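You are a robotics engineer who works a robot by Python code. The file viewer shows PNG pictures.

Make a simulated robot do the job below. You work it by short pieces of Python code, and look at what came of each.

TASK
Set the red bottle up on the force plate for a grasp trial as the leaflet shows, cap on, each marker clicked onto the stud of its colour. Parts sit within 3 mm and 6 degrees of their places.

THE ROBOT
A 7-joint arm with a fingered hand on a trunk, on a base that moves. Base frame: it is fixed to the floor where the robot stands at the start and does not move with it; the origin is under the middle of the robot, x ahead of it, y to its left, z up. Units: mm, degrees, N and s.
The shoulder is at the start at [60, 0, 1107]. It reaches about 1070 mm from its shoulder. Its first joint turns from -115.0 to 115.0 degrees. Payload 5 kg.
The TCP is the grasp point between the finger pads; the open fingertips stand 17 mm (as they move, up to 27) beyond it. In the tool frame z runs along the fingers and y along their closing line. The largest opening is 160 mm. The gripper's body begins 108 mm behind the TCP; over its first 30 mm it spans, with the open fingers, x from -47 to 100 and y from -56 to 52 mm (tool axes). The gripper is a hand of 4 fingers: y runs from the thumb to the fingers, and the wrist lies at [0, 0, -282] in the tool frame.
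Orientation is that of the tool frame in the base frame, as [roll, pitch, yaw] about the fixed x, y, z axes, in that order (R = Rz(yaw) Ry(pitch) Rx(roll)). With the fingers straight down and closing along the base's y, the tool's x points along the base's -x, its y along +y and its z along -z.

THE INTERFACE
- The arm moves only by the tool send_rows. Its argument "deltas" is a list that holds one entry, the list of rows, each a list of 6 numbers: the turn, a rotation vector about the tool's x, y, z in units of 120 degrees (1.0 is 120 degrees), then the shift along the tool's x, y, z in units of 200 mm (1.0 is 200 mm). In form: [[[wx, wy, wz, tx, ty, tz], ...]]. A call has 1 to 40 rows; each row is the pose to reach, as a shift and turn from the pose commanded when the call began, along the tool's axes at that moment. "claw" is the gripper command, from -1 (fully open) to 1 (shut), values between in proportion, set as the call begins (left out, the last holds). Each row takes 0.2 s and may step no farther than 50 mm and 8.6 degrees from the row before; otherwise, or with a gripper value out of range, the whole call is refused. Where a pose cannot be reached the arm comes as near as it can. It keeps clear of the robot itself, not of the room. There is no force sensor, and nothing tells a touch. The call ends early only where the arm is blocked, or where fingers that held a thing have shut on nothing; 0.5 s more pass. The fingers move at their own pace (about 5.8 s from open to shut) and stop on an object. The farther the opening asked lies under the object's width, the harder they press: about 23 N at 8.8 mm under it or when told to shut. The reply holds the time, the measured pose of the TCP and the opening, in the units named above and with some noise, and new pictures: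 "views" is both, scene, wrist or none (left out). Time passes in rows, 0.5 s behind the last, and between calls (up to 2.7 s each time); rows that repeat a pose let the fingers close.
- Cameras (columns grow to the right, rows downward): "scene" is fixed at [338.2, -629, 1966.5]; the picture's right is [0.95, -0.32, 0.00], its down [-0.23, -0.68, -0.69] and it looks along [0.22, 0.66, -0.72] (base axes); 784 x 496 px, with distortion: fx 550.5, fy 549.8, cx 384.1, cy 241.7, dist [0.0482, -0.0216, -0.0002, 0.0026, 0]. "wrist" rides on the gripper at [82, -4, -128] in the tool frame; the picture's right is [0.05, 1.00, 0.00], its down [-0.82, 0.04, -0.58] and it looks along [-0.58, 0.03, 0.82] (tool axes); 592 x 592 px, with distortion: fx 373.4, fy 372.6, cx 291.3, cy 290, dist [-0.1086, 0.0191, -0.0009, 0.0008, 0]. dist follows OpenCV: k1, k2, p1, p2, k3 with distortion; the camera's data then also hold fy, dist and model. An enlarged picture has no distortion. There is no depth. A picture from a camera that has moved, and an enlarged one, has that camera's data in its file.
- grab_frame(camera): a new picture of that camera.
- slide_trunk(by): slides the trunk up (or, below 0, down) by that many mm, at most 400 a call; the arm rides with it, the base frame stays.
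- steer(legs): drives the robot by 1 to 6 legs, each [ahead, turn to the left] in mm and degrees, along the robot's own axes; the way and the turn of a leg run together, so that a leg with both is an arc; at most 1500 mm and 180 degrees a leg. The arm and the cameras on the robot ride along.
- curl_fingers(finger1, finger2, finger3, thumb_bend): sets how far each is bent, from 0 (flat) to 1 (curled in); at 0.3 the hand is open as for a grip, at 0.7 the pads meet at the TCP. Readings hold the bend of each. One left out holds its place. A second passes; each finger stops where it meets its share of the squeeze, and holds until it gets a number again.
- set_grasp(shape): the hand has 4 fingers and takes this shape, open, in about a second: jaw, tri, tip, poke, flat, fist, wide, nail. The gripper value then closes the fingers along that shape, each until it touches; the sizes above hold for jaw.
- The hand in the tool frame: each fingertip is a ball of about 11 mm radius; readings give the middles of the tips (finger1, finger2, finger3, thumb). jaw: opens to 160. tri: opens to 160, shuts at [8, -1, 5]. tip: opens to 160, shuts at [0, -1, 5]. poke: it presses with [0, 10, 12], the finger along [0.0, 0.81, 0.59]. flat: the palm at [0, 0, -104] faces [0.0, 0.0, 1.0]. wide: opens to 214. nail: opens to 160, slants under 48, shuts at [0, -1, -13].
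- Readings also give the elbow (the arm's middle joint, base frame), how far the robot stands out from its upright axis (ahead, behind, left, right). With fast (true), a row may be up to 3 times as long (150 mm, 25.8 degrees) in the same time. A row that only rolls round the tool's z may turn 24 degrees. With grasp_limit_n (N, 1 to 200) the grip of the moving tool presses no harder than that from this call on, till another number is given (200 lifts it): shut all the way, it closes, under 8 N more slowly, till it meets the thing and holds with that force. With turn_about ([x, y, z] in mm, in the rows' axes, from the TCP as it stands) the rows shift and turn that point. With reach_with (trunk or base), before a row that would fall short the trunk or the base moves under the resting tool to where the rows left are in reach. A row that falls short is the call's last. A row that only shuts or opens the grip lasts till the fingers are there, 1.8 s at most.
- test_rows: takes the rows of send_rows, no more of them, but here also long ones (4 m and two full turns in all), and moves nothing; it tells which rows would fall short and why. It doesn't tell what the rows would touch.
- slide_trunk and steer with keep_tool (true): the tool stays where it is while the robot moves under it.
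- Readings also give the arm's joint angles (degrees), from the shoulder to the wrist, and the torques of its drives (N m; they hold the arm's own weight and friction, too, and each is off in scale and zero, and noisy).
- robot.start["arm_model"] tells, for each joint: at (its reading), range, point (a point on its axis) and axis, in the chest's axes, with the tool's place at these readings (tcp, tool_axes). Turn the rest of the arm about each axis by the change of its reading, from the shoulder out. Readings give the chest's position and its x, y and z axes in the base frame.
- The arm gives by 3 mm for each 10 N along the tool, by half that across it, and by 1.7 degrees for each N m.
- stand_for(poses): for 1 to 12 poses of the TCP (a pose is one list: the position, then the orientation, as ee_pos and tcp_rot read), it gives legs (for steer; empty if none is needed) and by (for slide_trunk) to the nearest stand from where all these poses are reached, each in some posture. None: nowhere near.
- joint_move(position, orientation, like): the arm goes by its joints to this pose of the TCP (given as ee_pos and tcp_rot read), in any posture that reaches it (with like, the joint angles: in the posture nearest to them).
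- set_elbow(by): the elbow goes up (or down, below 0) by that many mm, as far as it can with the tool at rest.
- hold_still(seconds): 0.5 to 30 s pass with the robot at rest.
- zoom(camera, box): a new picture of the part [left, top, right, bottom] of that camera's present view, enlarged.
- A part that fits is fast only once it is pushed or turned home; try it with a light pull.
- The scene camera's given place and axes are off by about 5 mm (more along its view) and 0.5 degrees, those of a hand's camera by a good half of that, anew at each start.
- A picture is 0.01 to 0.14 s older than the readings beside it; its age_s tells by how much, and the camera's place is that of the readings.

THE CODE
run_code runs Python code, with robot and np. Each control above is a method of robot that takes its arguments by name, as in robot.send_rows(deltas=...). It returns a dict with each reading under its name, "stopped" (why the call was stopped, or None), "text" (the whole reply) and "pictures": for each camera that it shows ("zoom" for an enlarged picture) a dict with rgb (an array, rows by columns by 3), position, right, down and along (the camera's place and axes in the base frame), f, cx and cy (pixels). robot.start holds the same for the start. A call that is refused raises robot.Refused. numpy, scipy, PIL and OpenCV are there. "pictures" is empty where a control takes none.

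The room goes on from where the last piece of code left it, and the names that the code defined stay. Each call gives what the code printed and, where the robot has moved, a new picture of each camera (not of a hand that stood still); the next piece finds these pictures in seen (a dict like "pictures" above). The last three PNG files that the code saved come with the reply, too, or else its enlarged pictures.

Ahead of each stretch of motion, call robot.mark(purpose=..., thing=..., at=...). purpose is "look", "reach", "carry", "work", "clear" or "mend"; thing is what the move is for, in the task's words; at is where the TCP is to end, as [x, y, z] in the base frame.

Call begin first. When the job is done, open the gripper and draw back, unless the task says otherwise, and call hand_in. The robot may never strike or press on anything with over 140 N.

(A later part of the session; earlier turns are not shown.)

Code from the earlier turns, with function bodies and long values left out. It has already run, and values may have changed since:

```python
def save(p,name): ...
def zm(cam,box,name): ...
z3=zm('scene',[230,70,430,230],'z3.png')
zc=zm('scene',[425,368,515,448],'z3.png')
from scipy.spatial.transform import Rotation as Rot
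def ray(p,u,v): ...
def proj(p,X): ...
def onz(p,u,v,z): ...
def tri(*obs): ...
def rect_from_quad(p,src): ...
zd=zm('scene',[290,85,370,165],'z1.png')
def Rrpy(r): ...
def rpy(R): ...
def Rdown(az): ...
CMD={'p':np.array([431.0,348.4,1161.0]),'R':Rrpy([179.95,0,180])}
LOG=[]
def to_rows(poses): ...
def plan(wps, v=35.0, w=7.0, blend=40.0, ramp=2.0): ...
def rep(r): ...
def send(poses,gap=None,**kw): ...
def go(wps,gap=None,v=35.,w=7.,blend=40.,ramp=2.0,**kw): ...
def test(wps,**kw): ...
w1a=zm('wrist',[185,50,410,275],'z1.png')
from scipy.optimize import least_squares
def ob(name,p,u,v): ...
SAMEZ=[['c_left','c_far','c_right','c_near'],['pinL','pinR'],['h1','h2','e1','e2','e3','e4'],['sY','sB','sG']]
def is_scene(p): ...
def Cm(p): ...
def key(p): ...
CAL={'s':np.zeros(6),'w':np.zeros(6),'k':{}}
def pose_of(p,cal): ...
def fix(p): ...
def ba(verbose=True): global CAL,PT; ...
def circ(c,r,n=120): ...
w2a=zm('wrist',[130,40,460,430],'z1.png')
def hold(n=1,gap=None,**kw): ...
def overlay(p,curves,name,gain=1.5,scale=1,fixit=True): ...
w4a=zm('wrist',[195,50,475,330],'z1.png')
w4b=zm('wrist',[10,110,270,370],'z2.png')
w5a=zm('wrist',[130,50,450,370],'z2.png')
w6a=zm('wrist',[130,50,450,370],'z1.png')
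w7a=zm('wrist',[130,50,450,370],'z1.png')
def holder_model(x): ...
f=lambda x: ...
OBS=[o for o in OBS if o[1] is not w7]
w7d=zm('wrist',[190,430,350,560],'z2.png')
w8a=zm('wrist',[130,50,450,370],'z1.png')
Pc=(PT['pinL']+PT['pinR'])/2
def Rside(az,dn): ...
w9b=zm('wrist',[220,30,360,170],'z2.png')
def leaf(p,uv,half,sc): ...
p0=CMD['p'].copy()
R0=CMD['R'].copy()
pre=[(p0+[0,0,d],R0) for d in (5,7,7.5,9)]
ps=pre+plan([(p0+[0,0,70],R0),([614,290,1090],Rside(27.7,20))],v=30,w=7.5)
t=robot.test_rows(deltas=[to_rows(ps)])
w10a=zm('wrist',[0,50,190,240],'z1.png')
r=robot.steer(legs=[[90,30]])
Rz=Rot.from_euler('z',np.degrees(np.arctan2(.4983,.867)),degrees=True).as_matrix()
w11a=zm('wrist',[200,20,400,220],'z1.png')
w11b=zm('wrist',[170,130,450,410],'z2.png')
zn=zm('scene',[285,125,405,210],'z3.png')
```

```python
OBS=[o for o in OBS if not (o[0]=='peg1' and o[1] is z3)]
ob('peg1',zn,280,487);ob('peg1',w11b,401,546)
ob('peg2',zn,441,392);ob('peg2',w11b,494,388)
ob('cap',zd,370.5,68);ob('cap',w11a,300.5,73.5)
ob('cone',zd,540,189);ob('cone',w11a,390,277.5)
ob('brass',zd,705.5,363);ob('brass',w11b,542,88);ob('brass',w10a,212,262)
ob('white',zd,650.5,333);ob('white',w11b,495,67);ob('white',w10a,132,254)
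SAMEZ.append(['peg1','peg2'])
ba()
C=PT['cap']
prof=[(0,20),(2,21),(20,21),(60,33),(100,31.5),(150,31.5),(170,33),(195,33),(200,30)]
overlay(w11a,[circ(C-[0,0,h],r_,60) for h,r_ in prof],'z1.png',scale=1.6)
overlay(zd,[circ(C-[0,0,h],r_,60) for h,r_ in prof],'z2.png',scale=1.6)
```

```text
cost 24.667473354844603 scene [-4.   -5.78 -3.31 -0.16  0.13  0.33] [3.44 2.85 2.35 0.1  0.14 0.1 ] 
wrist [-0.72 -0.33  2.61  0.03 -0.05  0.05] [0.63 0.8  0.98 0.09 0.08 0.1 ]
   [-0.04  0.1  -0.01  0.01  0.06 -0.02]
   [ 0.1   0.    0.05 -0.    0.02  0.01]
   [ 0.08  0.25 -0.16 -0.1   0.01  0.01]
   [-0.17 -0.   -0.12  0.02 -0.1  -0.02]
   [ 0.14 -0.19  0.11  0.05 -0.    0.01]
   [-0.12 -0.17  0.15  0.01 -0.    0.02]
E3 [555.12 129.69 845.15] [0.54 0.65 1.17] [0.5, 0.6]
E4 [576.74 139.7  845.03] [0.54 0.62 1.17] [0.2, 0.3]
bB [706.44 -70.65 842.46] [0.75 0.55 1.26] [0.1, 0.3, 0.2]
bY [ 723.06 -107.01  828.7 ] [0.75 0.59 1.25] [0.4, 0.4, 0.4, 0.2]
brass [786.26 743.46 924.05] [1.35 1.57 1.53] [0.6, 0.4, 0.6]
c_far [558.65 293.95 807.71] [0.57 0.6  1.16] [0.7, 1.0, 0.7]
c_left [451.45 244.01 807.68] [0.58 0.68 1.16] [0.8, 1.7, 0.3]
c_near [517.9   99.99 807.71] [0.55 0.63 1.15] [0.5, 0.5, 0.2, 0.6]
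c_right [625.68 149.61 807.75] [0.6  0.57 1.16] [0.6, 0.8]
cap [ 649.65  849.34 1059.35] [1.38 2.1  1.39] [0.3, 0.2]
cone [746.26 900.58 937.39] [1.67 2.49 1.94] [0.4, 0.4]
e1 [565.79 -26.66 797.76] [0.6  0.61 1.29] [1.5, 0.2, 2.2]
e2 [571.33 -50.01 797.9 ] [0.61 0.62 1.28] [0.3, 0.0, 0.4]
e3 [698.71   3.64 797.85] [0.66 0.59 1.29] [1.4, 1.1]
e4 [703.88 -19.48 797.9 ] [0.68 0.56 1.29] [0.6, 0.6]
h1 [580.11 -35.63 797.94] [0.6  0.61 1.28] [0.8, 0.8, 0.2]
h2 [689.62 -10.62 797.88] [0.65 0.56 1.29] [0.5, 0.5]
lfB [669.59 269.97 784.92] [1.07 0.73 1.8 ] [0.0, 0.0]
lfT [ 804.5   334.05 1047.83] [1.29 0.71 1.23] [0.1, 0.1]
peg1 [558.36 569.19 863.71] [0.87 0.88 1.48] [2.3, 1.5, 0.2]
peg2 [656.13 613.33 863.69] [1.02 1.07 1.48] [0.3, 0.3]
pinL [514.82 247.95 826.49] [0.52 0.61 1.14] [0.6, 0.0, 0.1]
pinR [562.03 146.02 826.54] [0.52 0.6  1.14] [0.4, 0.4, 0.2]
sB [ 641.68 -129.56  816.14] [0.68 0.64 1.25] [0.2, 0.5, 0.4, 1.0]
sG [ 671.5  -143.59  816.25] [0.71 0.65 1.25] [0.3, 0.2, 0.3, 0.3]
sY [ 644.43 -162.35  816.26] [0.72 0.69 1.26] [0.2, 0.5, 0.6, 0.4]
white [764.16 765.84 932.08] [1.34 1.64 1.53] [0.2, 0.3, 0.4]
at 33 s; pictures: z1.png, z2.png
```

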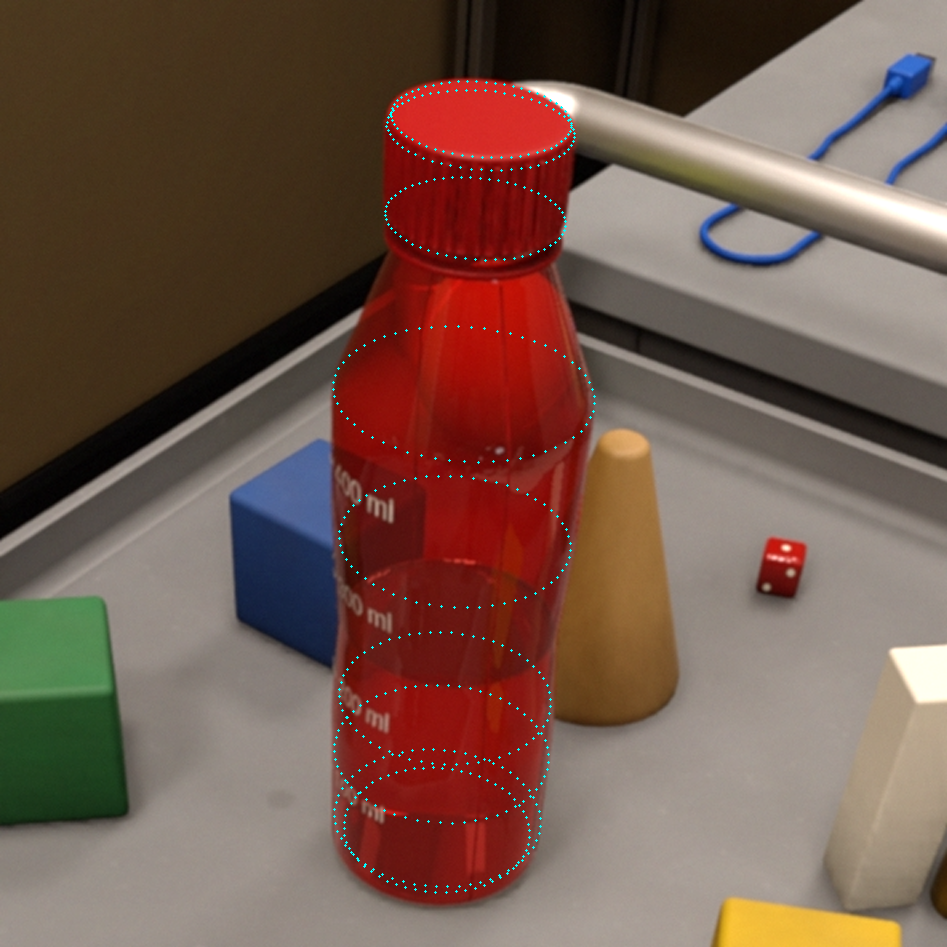

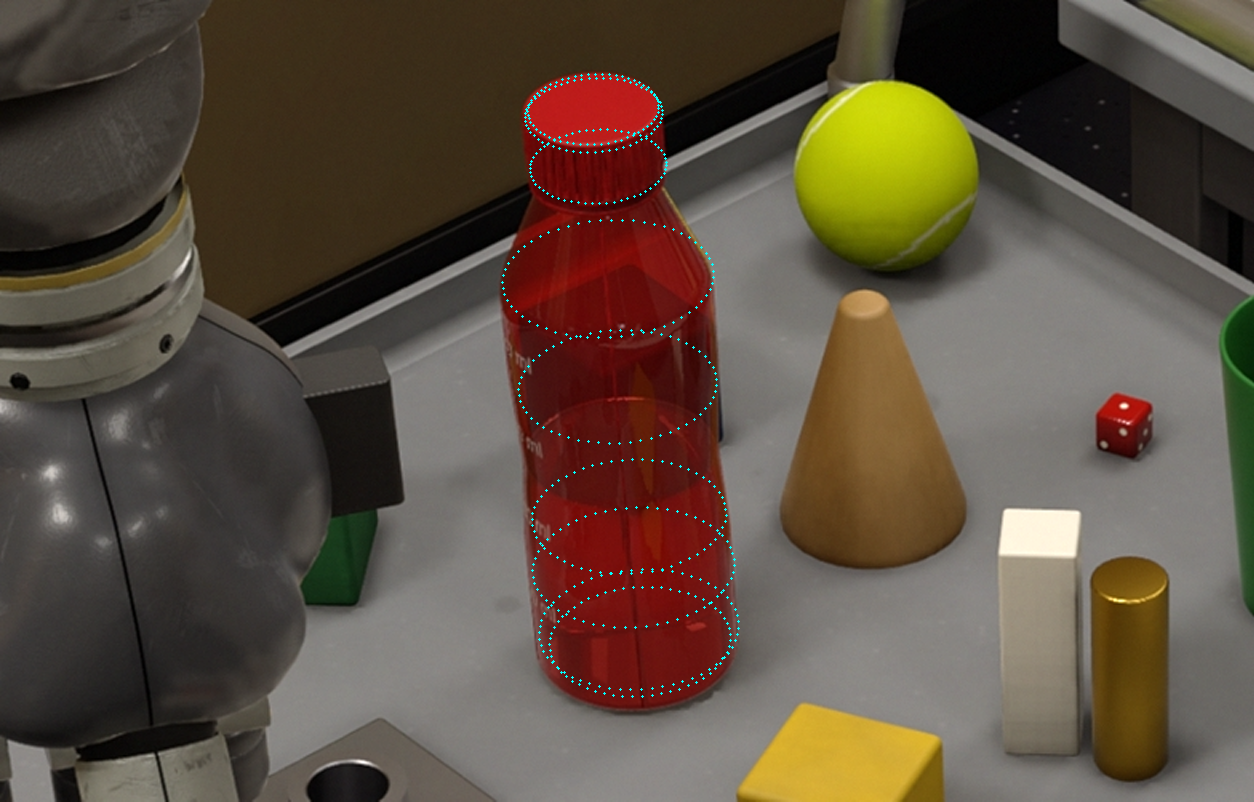

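```python
Rb=Rside(57.6,18)
pb=np.array([C[0]-0.4,C[1],957])-Rb@[0,-3,5]
ad=np.array([np.cos(np.radians(57.6)),np.sin(np.radians(57.6)),0])
wp=[(pb-90*ad+[0,0,12],Rb),(pb,Rb)]
test(wp,v=30)
for az in (57.6,70,85):
    Rq=Rside(az,18); pq=np.array([*Pc[:2],916])-Rq@[0,-3,5]
    t=robot.test_rows(deltas=[to_rows(wp+[(pb+[0,0,90],Rb),(pq+[0,0,120],Rq),(pq,Rq)])]); print(az,t['text'])
print(t.keys())
AM=robot.start['arm_model']
def fk(q,chest=None):
    T=np.eye(4);pts=[];axs=[]
    for i in range(7):
        a=np.array(AM['axis'][i]);a=a/np.linalg.norm(a);p=np.array(AM['point'][i])
        pts.append(T[:3,:3]@p+T[:3,3]);axs.append(T[:3,:3]@a)
        R=Rot.from_rotvec(a*np.radians(q[i]-AM['at'][i])).as_matrix();D=np.eye(4);D[:3,:3]=R;D[:3,3]=p-R@p;T=T@D
    L=LOG[-1][2];Cx=np.array(L['chest axes']).T;c=np.array(L['chest position'])
    return Cx@(T[:3,:3]@np.array(AM['tcp'])+T[:3,3])+c, Cx@T[:3,:3]@np.array(AM['tool_axes']).T, np.array(pts)@Cx.T+c, np.array(axs)@Cx.T
o=fk(r['joint angles']);print(o[0],rpy(o[1]),o[2])
```

```text
13 every row is in reach
fingertips at the last pose, as now bent (base frame): [[719.0, 818.0, 987.0], [714.0, 811.0, 958.0], [709.0, 803.0, 930.0], [587.0, 888.0, 959.0]]
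57.6 would fall short: row 4, 5 (row 4: joint 4 at its end (1 is at the shoulder); short by 167.0 mm and 0.0 degrees; the last pose is in reach with the trunk moved by 50.0 mm; with reach_with the robot looks for a place from which the rows are in reach)
fingertips at the last pose, as now bent (base frame): [[610.0, 165.0, 944.0], [605.0, 158.0, 915.0], [600.0, 151.0, 887.0], [478.0, 236.0, 916.0]]
70 every row is in reach
fingertips at the last pose, as now bent (base frame): [[615.0, 181.0, 944.0], [612.0, 173.0, 915.0], [609.0, 165.0, 887.0], [471.0, 221.0, 916.0]]
85 every row is in reach
fingertips at the last pose, as now bent (base frame): [[617.0, 201.0, 944.0], [616.0, 193.0, 915.0], [615.0, 184.0, 887.0], [467.0, 203.0, 916.0]]
dict_keys(['stopped', 'text', 'every row is in reach', 'fingertips at the last pose, as now bent (base frame)', 'pictures'])
[ 472.68  580.02 1090.61] [-179.94  -70.21   57.67] [[ 137.54   52.62 1006.91]
 [ 137.51   52.61 1106.91]
 [ 137.84   73.96 1220.94]
 [ 160.91  155.77 1481.09]
 [ 226.27  238.85 1402.24]
 [ 331.19  355.9  1186.03]
 [ 366.37  411.58 1162.34]]
at 33 s; pictures: scene, wrist
```

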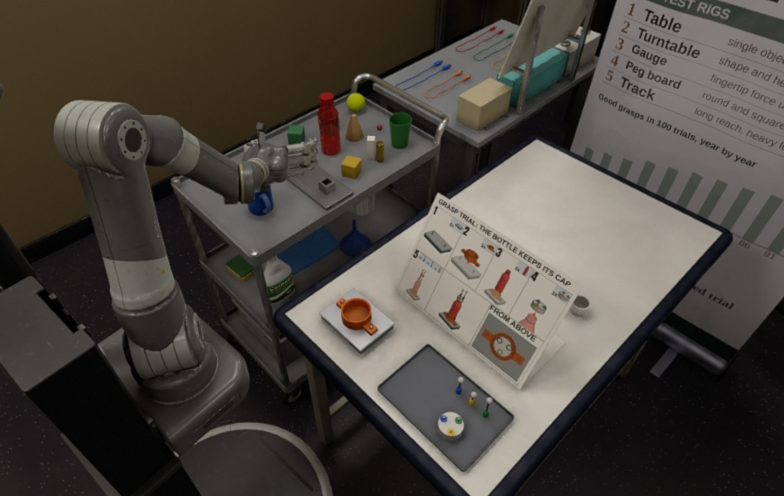

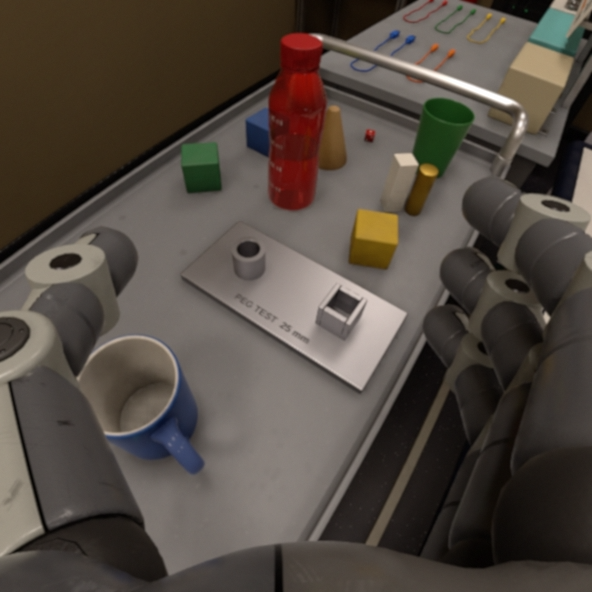

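```python
robot.mark(purpose='reach',thing='red bottle',at=list(pb))
r=go([(pb-100*ad+[0,0,20],Rb),(pb,Rb)],v=26,ramp=3.5)
zo=zm('scene',[290,85,370,165],'z1.png')
overlay(zo,[circ(C-[0,0,h],r_,60) for h,r_ in [(0,20),(202,33)]],'z1.png')
```

```text
t 36.9 stopped None ee [649.2, 843.2, 958.8] [-179.7, -72.0, 57.5] err [-0.04 -0.52  0.25] [0.05 0.08 0.19] gap 125.8
   tips [[30.7, 73.0, 6.4], [0.0, 73.2, 6.4], [-29.9, 72.9, 7.8], [-0.2, -76.0, 3.2]] q [-39.7, 60.9, -21.7, 72.0, 160.2, 28.1, -67.3] tq [-1.76, -39.04, -7.71, -12.17, 0.32, 1.63, -0.21]
at 37 s; pictures: scene, wrist, z1.png
```

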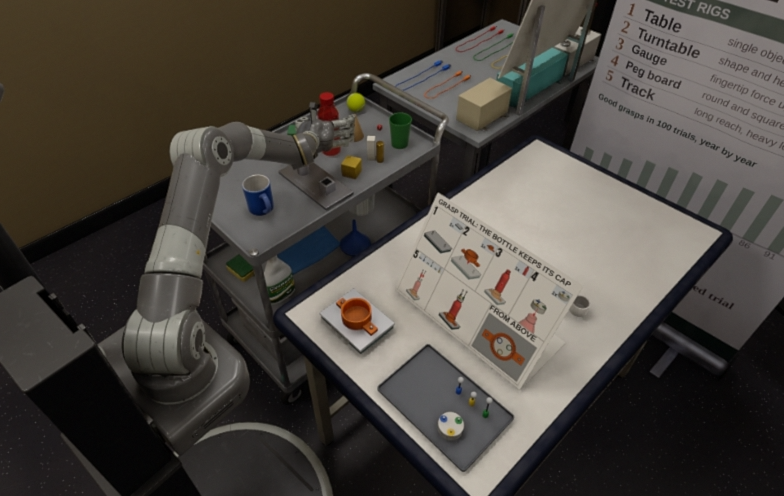

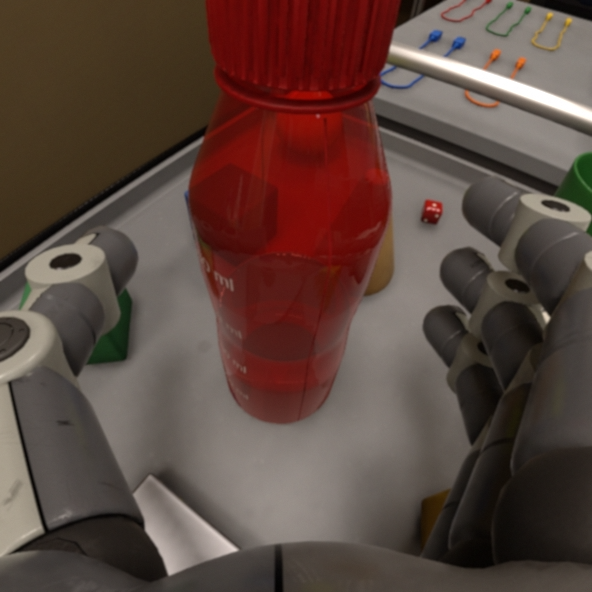

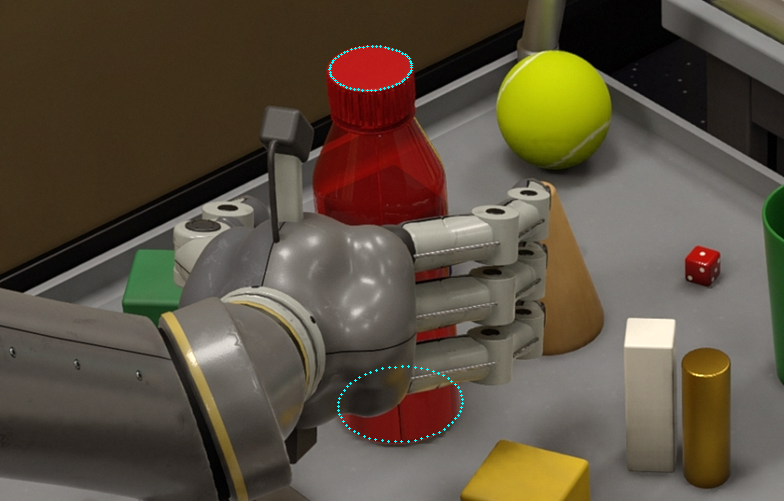

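```python
w12=seen['wrist']
overlay(w12,[circ(C-[0,0,h],r_,80) for h,r_ in [(20,21),(24,21.5),(60,33),(202,33)]],'z1.png',scale=1.6)
```

```text
at 37 s; pictures: z1.png
```

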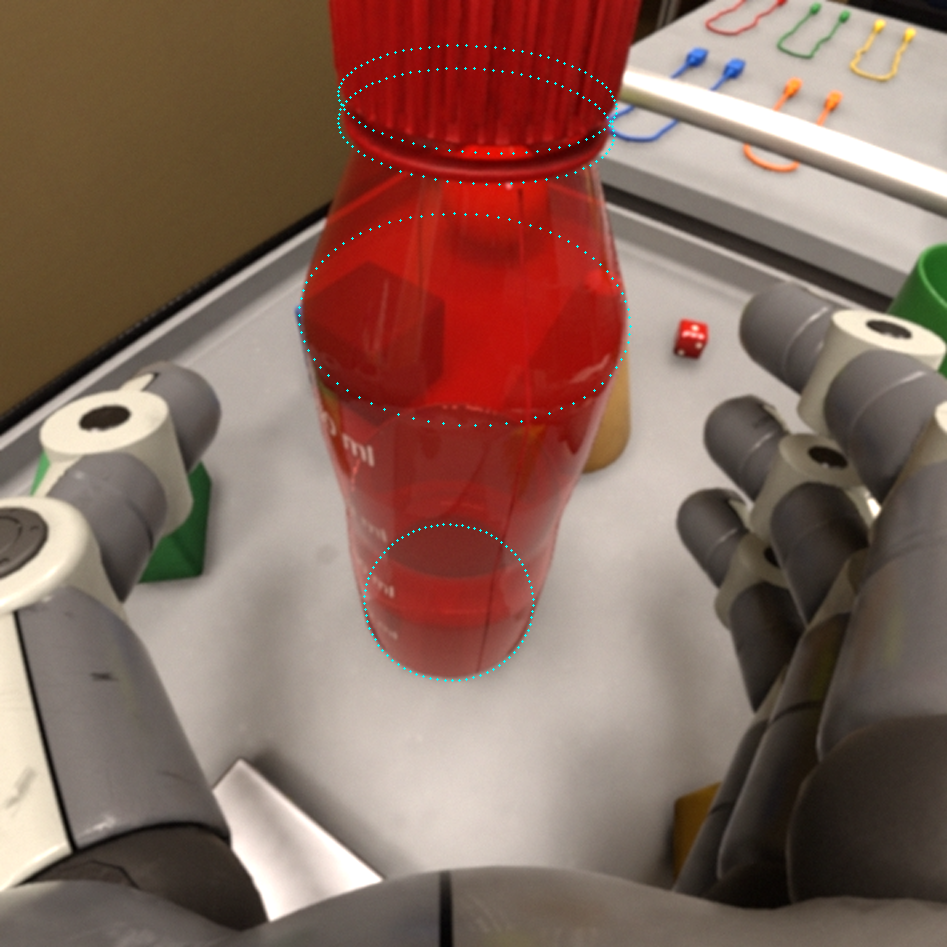

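```python
r=hold(2,gap=0)
zo=zm('scene',[290,85,370,165],'z1.png')
overlay(zo,[circ(C-[0,0,h],r_,60) for h,r_ in [(0,20),(202,33)]],'z1.png')
w13=robot.grab_frame(camera='wrist')['pictures']['wrist']
overlay(w13,[circ(C-[0,0,h],r_,80) for h,r_ in [(20,21),(24,21.5),(60,33),(202,33)]],'z2.png',scale=1.6)
```

```text
t 40.5 stopped None ee [648.7, 843.2, 959.0] [-179.8, -72.1, 57.7] err [-0.54 -0.52  0.45] [ 0.12 -0.    0.29] gap 58.0
   tips [[30.2, 36.6, 6.4], [0.5, 37.4, 7.2], [-30.4, 37.1, 6.0], [-0.6, -45.2, 4.0]] q [-39.7, 60.9, -21.8, 72.0, 160.2, 28.1, -67.3] tq [-1.54, -39.95, -7.03, -12.22, 0.28, 1.57, -0.08]
at 41 s; pictures: scene, wrist, z1.png, z2.png
```

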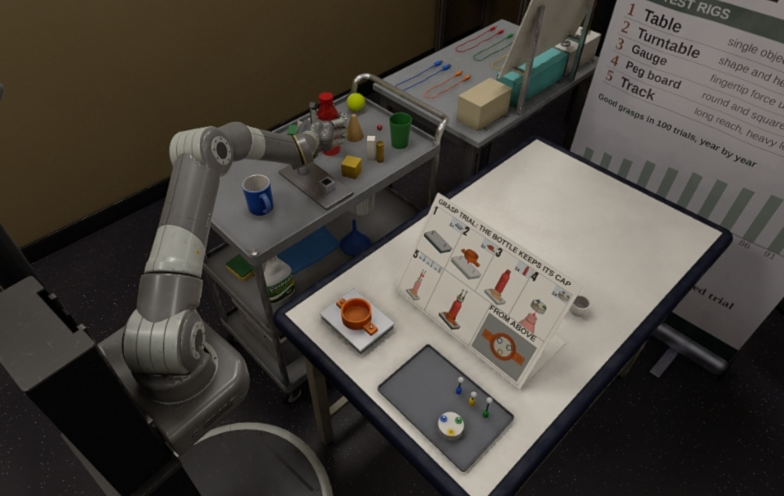

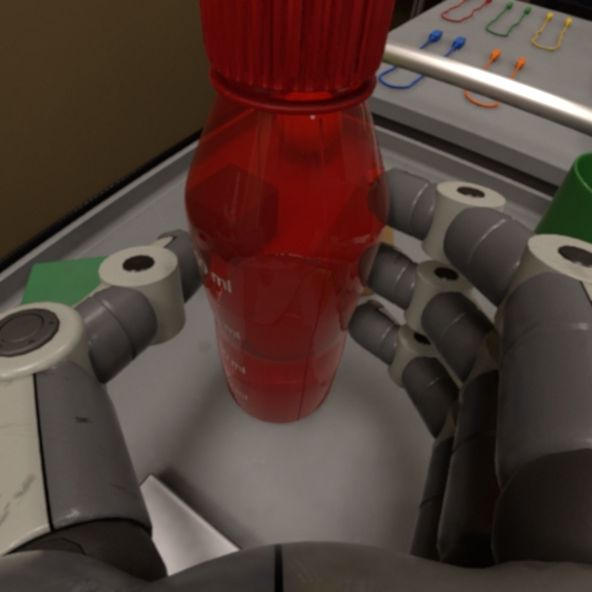

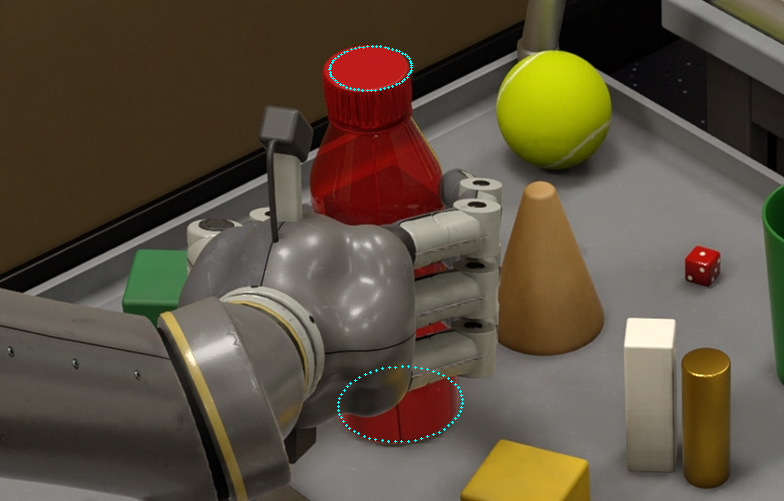

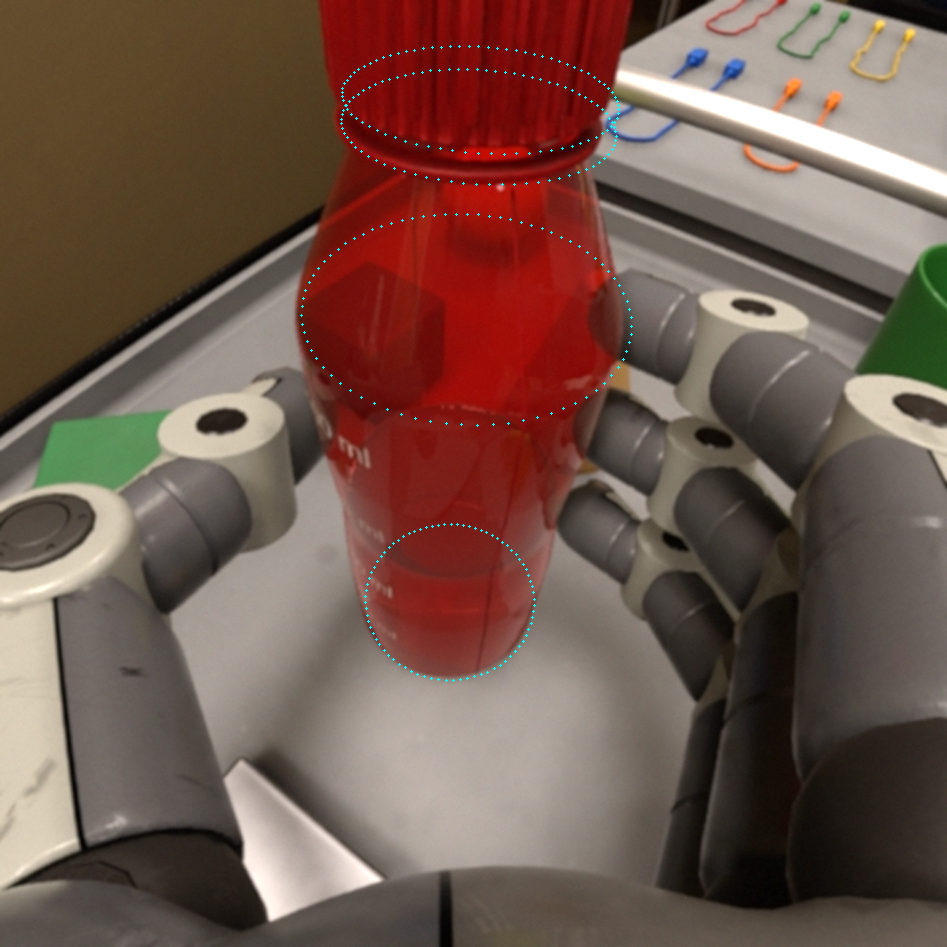

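```python
Pc=(PT['pinL']+PT['pinR'])/2
Rq=Rside(92,18); pq=np.array([*Pc[:2],957-853+842+14])-Rq@[0,-3.8,5.5]
wp=[(pb+[0,0,90],Rb),(pq+[0,0,55],Rq),(pq,Rq)]
t=test(wp,v=28,ramp=3,blend=45)
if 'every row is in reach' in t['text']:
    robot.mark(purpose='carry',thing='red bottle',at=list(pq))
    r=go(wp,v=28,ramp=3,blend=45)
    zp=zm('scene',[300,215,420,355],'z1.png')
    w14=robot.grab_frame(camera='wrist')['pictures']['wrist']
    w14a=zm('wrist',[170,290,400,520],'z2.png')
```

```text
32 every row is in reach
fingertips at the last pose, as now bent (base frame): [[579.0, 208.0, 988.0], [580.0, 200.0, 959.0], [581.0, 190.0, 931.0], [499.0, 194.0, 960.0]]
t 47.3 stopped None ee [543.0, 191.3, 962.5] [179.2, -72.4, 93.1] err [ 0.6  -0.59  0.8 ] [ 0.41 -0.23  0.34] gap 58.0
   tips [[30.2, 36.6, 6.4], [0.5, 37.4, 7.2], [-30.4, 37.1, 6.0], [-0.6, -45.2, 4.0]] q [27.3, 37.7, -22.2, 123.5, 36.5, 111.3, -110.5] tq [-1.48, -27.2, -3.89, -5.23, 0.95, 2.13, -0.1]
at 47 s; pictures: scene, wrist, z1.png, z2.png
```

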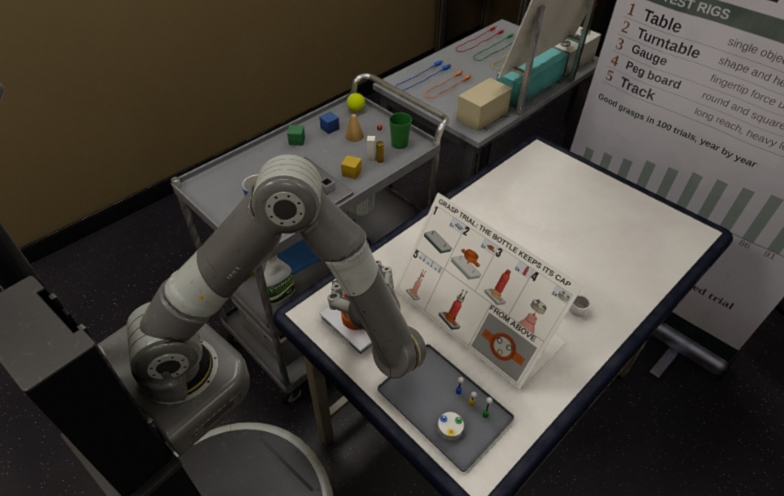

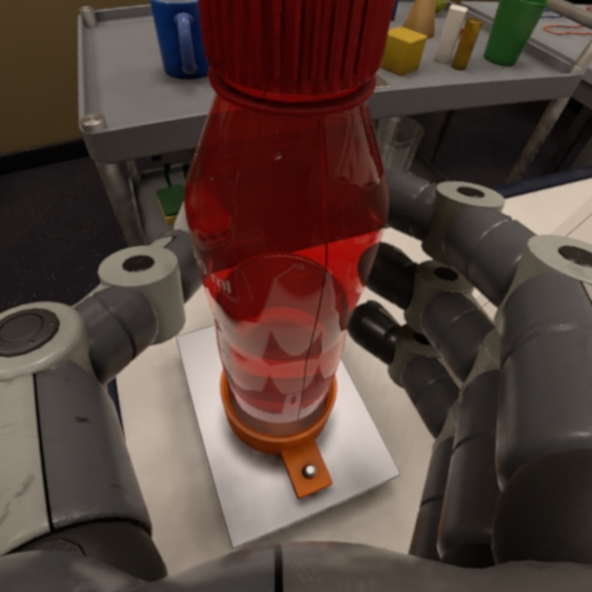

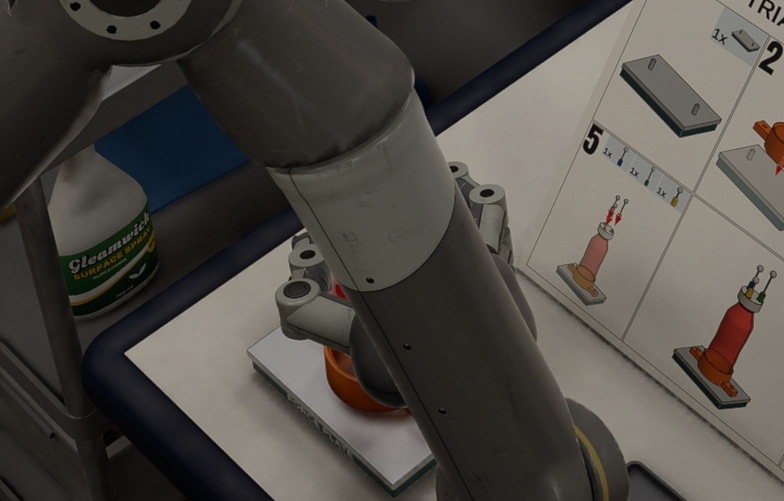

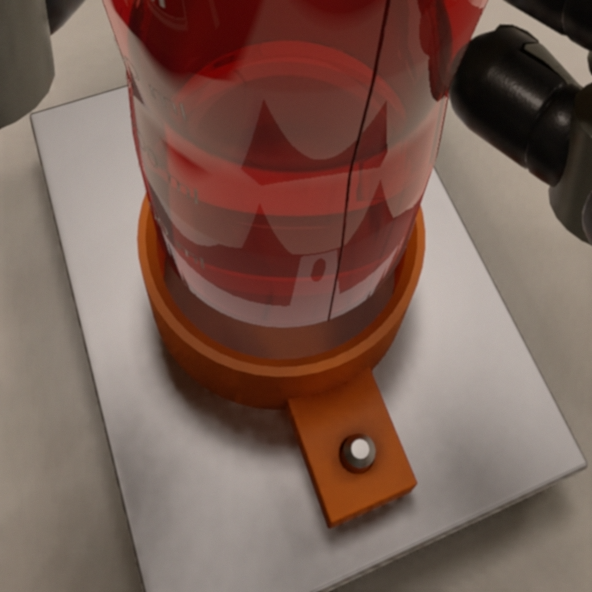

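```python
q=fix(w14a)
print('pin',onz(q,360,449.5,PT['pinR'][2])-PT['pinR'])
def cfit(q,pts,z,rad,c0):
    f=lambda x:[np.linalg.norm(onz(q,u,v,z)[:2]-x[:2])-rad for u,v in pts]
    s=least_squares(f,c0); return s.x,s.fun
print('ring',cfit(q,[(138,237),(425,240),(280,377),(180,335),(380,338)],842,39,Pc[:2]))
print('foot',cfit(q,[(280,327),(200,299),(366,299),(240,320),(330,319),(163,250),(405,250)],861.5,33,Pc[:2]))
# in-hand axis from the grasp
Rm0=Rrpy([-179.8,-72.1,57.7]);pm0=np.array([648.9,843.2,958.9])
top=Rm0.T@(onz(fix(zo),366.5,67,1059.5)-pm0); bot=Rm0.T@(np.array([648.3,850.0,853.2])-pm0)
Rm=Rrpy(r['tcp_rot']);pm=np.array(r['ee_pos'])
T_,B_=pm+Rm@top,pm+Rm@bot; print(top,bot,T_,B_,Pc)
overlay(w14a,[circ([*Pc[:2],842],39),circ(B_+[0,0,4.5],33)],'z1.png',scale=1.6,gain=1.3)
```

```text
pin [ 2.99 -1.32  0.  ]
ring (array([541.36, 195.83]), array([-0.38, -0.38,  0.34, -0.16, -0.17]))
foot (array([541.28, 195.55]), array([ 0.07,  0.1 , -0.14,  0.07,  0.01, -0.22, -0.04]))
[ 97.45  -4.71 -25.58] [-98.92  -4.01  37.67] [ 537.67  196.17 1063.1 ] [539.2  197.15 856.81] [538.42 196.99 826.51]
at 47 s; pictures: z1.png
```

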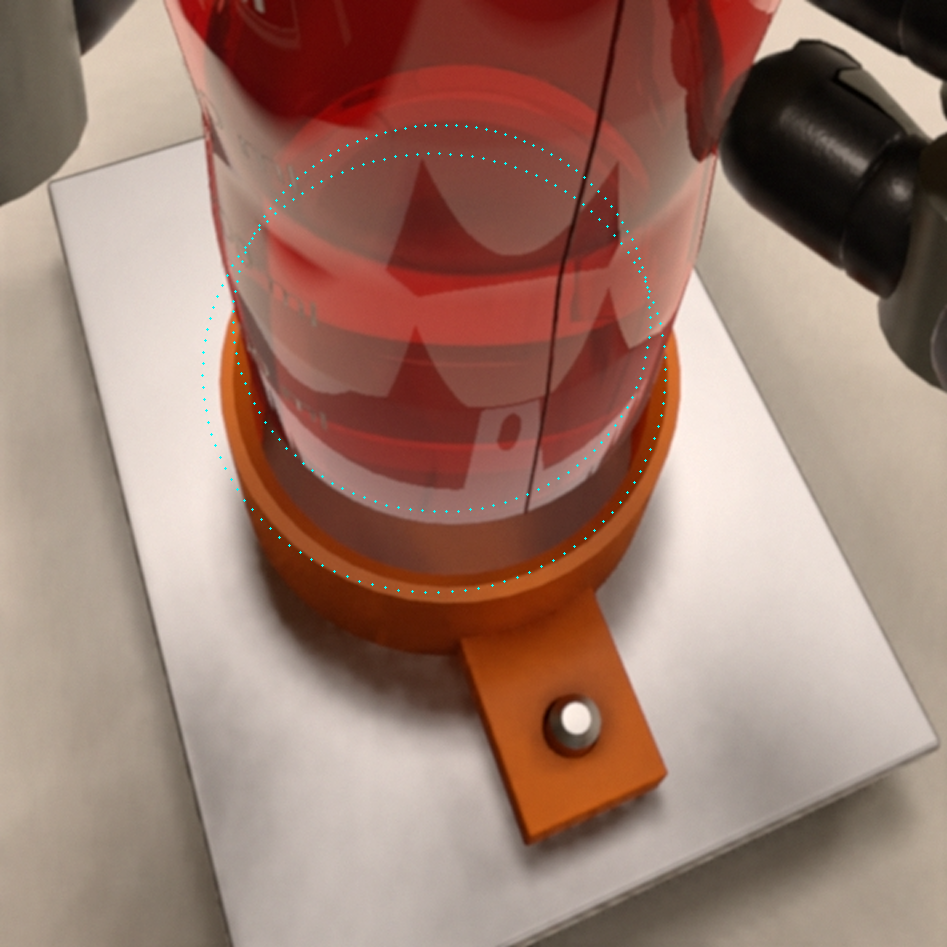

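```python
p0=CMD['p'].copy()
robot.mark(purpose='carry',thing='red bottle',at=list(p0-[0,0,48]))
r=send([(p0-[0,0,d],CMD['R']) for d in (4,9,13,17,22,29,36,42,46,48)])
w15a=zm('wrist',[170,290,400,520],'z2.png')
```

```text
t 49.4 stopped None ee [545.4, 192.2, 919.6] [179.9, -72.5, 92.3] err [3.   0.31 5.9 ] [ 0.5  -0.01  0.2 ] gap 58.3
   tips [[30.2, 36.6, 6.4], [-0.4, 36.1, 6.1], [-29.9, 35.9, 6.0], [-0.6, -45.2, 4.0]] q [27.7, 44.3, -21.4, 121.7, 38.9, 110.8, -114.4] tq [0.24, -16.93, -6.97, -3.1, -0.28, -2.07, -0.41]
at 49 s; pictures: scene, wrist, z2.png
```

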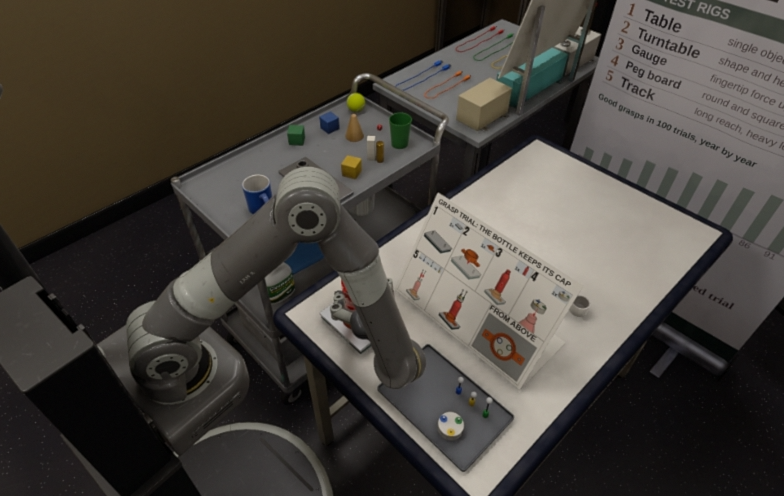

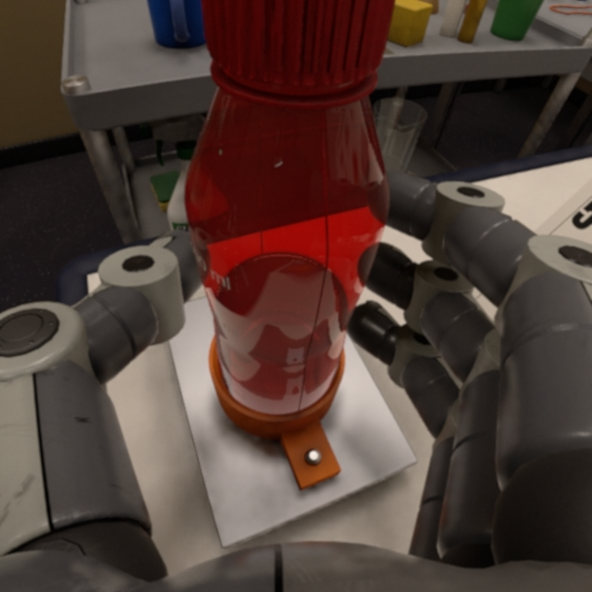

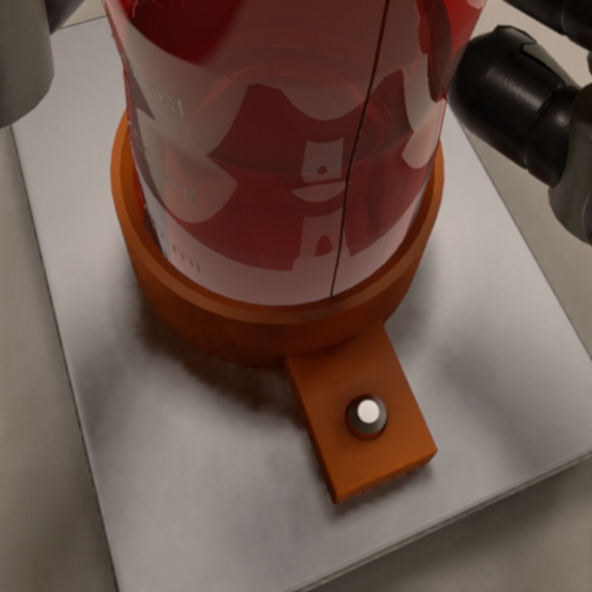

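```python
Cc=(PT['sY']+PT['sB']+PT['sG'])/3
def crown_ang(Y,B,G):
    c=(Y+B+G)/3
    z=sum(complex(*(P-c)[:2])*np.exp(1j*np.radians(o)) for P,o in ((Y,0),(B,120),(G,-120)))
    return np.degrees(np.angle(z))%360, abs(z)/3
print(Cc,crown_ang(PT['sY'],PT['sB'],PT['sG']))
print('discs',[tri((fix(zc),*a),(fix(w4b),*b),(fix(w7d),*c)) for a,b,c in [((272,401),(85,131),(127,379)),((227.5,319.5),(249.5,159.5),(159.5,334)),((320.5,329),(189,270),(231,374))]])
p0=CMD['p'].copy();R0=CMD['R'].copy()
pre=[(p0+[1,0,d],R0) for d in (3,5,5.5,6)]
CMD['p']=pre[-1][0]
ps=pre+plan([(p0+[4,-95,25],R0),([*Cc[:2],895],Rdown(205))],v=28,w=7.5,ramp=3)
CMD['p']=p0
t=robot.test_rows(deltas=[to_rows(ps)]); print(len(ps),t['text'])
if 'every row is in reach' in t['text']:
    robot.mark(purpose='clear',thing='red bottle',at=[*Cc[:2],895])
    r=send(ps,gap=100)
    zq=zm('scene',[300,225,410,345],'z1.png')
    w16a=zm('wrist',[170,120,420,370],'z2.png')
```

```text
[ 652.54 -145.17  816.21] (np.float64(244.7729431327051), np.float64(19.01325343259887))
discs [(array([ 644.24, -162.39,  807.86]), [0.36, 0.38, 0.18]), (array([ 641.51, -129.51,  807.86]), [0.27, 0.33, 0.13]), (array([ 671.34, -143.52,  808.04]), [0.21, 0.31, 0.2])]
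27 every row is in reach
fingertips at the last pose, as now bent (base frame): [[612.0, -125.0, 888.0], [639.0, -111.0, 888.0], [667.0, -99.0, 888.0], [674.0, -185.0, 890.0]]
t 55.3 stopped None ee [654.8, -145.1, 894.5] [179.8, 0.3, -154.9] err [ 2.26  0.07 -0.5 ] [ 0.31 -0.19  0.1 ] gap 98.1
   tips [[30.0, 60.1, 5.9], [0.2, 60.8, 6.1], [-29.6, 59.6, 6.6], [-0.4, -63.0, 5.1]] q [38.6, 32.8, -15.7, 100.9, -3.1, 56.0, -160.0] tq [-1.15, -28.18, -4.68, -10.15, -0.01, 0.27, -0.05]
at 55 s; pictures: scene, wrist, z1.png, z2.png
```

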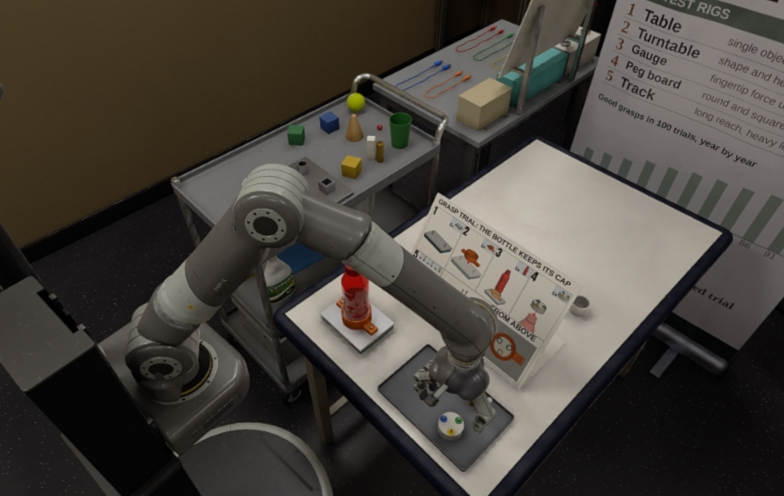

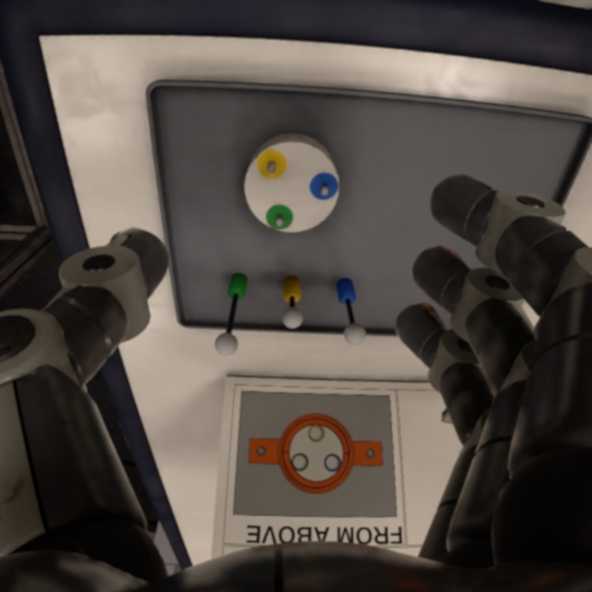

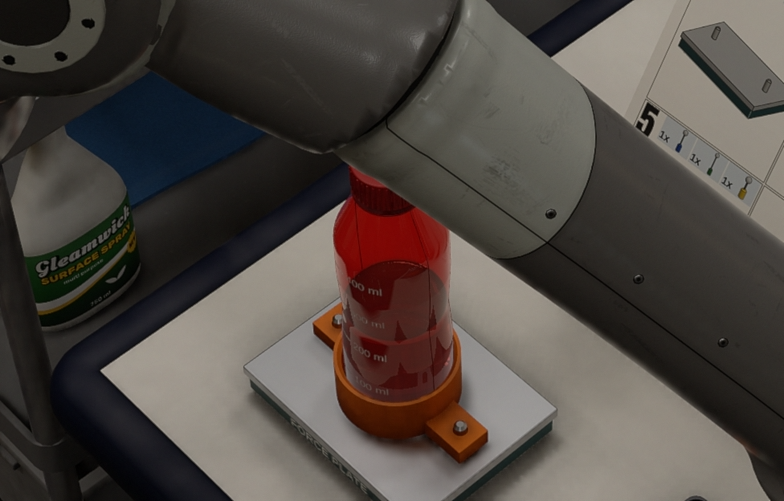

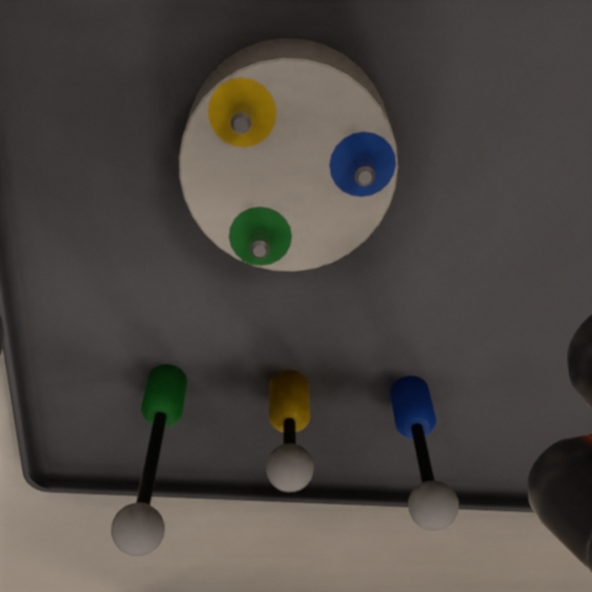

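```python
ob('sY',w16a,240.5,125);ob('sB',w16a,364.5,178);ob('sG',w16a,260,250);ob('bB',w16a,433.5,506);ob('bY',w16a,290,468);ob('bG',w16a,138,529);ob('bG',zc,513,204)
ob('pinR',w14a,360,449.5);ob('c_left',w14a,31.5,116);ob('c_right',w14a,585,465)
ba()
def tool_from(p):
    # tool pose that goes with a fitted wrist picture
    C0=Cm(p);o0=np.array(p['position'],float);d=CAL['k'].get(key(p),np.zeros(6))
    C1=C0@Rot.from_rotvec(d[3:],degrees=True).as_matrix();o1=o0+C0@d[:3]
    R=C1@CW.T; return o1-R@OW,R
Rs_=[];os_=[]
for p_,i in [(w1a,0),(w2a,1),(w4a,3),(w5a,4),(w6a,5),(w7a,6),(w8a,7),(w9b,8),(w10a,9),(w11a,10),(w12,11),(w13,12),(w14a,13),(w15a,14),(w16a,15)]:
    L=LOG[i][2];R=Rrpy(L['tcp_rot']);Rs_.append(R.T@Cm(p_));os_.append(R.T@(np.array(p_['position'])-L['ee_pos']))
print(np.array(os_)); CW=Rot.from_matrix(Rs_).mean().as_matrix(); OW=np.mean(os_,0)
print(Rot.from_matrix([CW.T@R for R in Rs_]).as_rotvec(degrees=True).std(0),OW)
pt,Rt=tool_from(w16a);print(pt,rpy(Rt),pt-CMD['p'])
overlay(zq,[circ([*Pc[:2],842],39),circ([*Pc[:2],999],21),circ([*Pc[:2],1018.5],20),circ([*Pc[:2],959],33)],'z1.png',scale=2)
overlay(w16a,[circ([*PT[k][:2],z],6.5,30) for k in ('bB','bY','bG') for z in (786.5,804)]+[circ([*Cc[:2],z],27.6) for z in (786.5,808)],'z2.png',scale=1.6)
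```

```text
cost 38.709822531801336 scene [-5.39 -2.86 -1.64 -0.07  0.21  0.33] [3.32 2.54 2.2  0.1  0.13 0.1 ] 
wrist [-0.83 -1.38  4.05 -0.04 -0.07  0.13] [0.55 0.57 0.75 0.08 0.08 0.09]
   [ 0.04  0.16  0.01 -0.    0.09 -0.04]
   [ 0.24  0.07  0.05 -0.02  0.06  0.02]
   [ 0.65  0.23 -0.01 -0.07  0.07  0.03]
   [-0.19  0.1  -0.08 -0.02 -0.09 -0.05]
   [-1.   -0.23 -0.39  0.03 -0.17  0.06]
   [ 0.26 -0.1   0.24  0.03  0.01  0.01]
   [ 0.02  0.01  0.24 -0.01  0.02  0.01]
   [-0.26 -0.29 -0.04  0.05 -0.04 -0.03]
E3 [555.63 129.95 843.43] [0.52 0.57 0.81] [0.4, 0.6]
E4 [577.25 139.93 843.36] [0.51 0.54 0.8 ] [0.1, 0.2]
bB [706.61 -70.53 841.09] [0.62 0.49 0.85] [0.3, 0.3, 0.2, 0.3]
bG [ 740.11 -143.26  854.95] [0.83 0.62 1.1 ] [0.4, 0.5]
bY [ 723.32 -106.88  827.19] [0.63 0.51 0.85] [0.3, 0.5, 0.2, 0.1, 0.3]
brass [787.46 744.12 922.59] [1.2  1.54 1.37] [0.6, 0.4, 0.7]
c_far [559.44 294.12 805.97] [0.54 0.52 0.76] [0.5, 0.9, 0.6]
c_left [452.27 244.31 805.89] [0.57 0.58 0.76] [1.0, 1.9, 0.2, 1.3]
c_near [518.49 100.33 805.96] [0.51 0.54 0.75] [0.5, 0.4, 0.1, 0.7]
c_right [625.97 150.02 806.01] [0.52 0.47 0.76] [0.5, 1.8, 0.9]
cap [ 650.55  849.55 1058.32] [1.3  2.09 1.31] [0.6, 0.4]
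cone [747.58 901.34 935.91] [1.51 2.44 1.81] [0.6, 0.5]
e1 [566.25 -26.37 796.08] [0.54 0.54 0.88] [1.5, 0.2, 2.4]
e2 [571.75 -49.71 796.23] [0.55 0.54 0.87] [0.3, 0.1, 0.3]
e3 [699.2    3.84 796.18] [0.58 0.52 0.88] [1.3, 1.0]
e4 [704.35 -19.29 796.24] [0.6  0.51 0.88] [0.8, 0.8]
h1 [580.54 -35.34 796.26] [0.54 0.53 0.87] [0.8, 0.7, 0.2]
h2 [690.09 -10.43 796.22] [0.58 0.5  0.88] [0.7, 0.6]
lfB [670.33 270.14 783.57] [1.05 0.7  1.61] [0.1, 0.1]
lfT [ 804.89  333.84 1046.74] [1.26 0.68 1.03] [0.2, 0.1]
peg1 [559.42 570.1  861.73] [0.77 0.8  1.22] [2.2, 1.4, 0.2]
peg2 [657.35 614.28 861.71] [0.89 1.   1.22] [0.1, 0.2]
pinL [515.51 248.19 824.89] [0.51 0.52 0.79] [0.6, 0.1, 0.1]
pinR [562.72 146.28 824.95] [0.48 0.49 0.78] [0.7, 0.4, 0.3, 0.9]
sB [ 641.96 -129.31  814.54] [0.58 0.55 0.84] [0.3, 0.5, 0.3, 1.1, 0.6]
sG [ 671.64 -143.34  814.66] [0.61 0.56 0.84] [0.3, 0.3, 0.6, 0.2, 1.0]
sY [ 644.64 -162.06  814.65] [0.61 0.59 0.85] [0.1, 0.6, 0.6, 0.4, 0.2]
white [765.37 766.52 930.65] [1.19 1.61 1.37] [0.1, 0.2, 0.2]
[[  81.8    -5.15 -127.89]
 [  81.25   -4.06 -126.91]
 [  80.63   -3.76 -128.81]
 [  82.27   -2.94 -129.04]
 [  82.18   -3.   -129.09]
 [  81.53   -5.3  -127.79]
 [  82.4    -2.69 -127.48]
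 [  82.14   -4.27 -126.48]
 [  82.74   -4.02 -128.58]
 [  82.74   -5.29 -127.1 ]
 [  83.16   -4.06 -125.9 ]
 [  83.38   -4.16 -125.74]
 [  78.98   -3.05 -126.12]
 [  81.23   -5.09 -127.82]
 [  81.26   -2.14 -128.54]]
[0.09 0.09 0.1 ] [  81.85   -3.93 -127.55]
[ 654.39 -143.78  895.26] [ 179.87    0.23 -154.9 ] [1.85 1.38 0.26]
at 55 s; pictures: z1.png, z2.png
```

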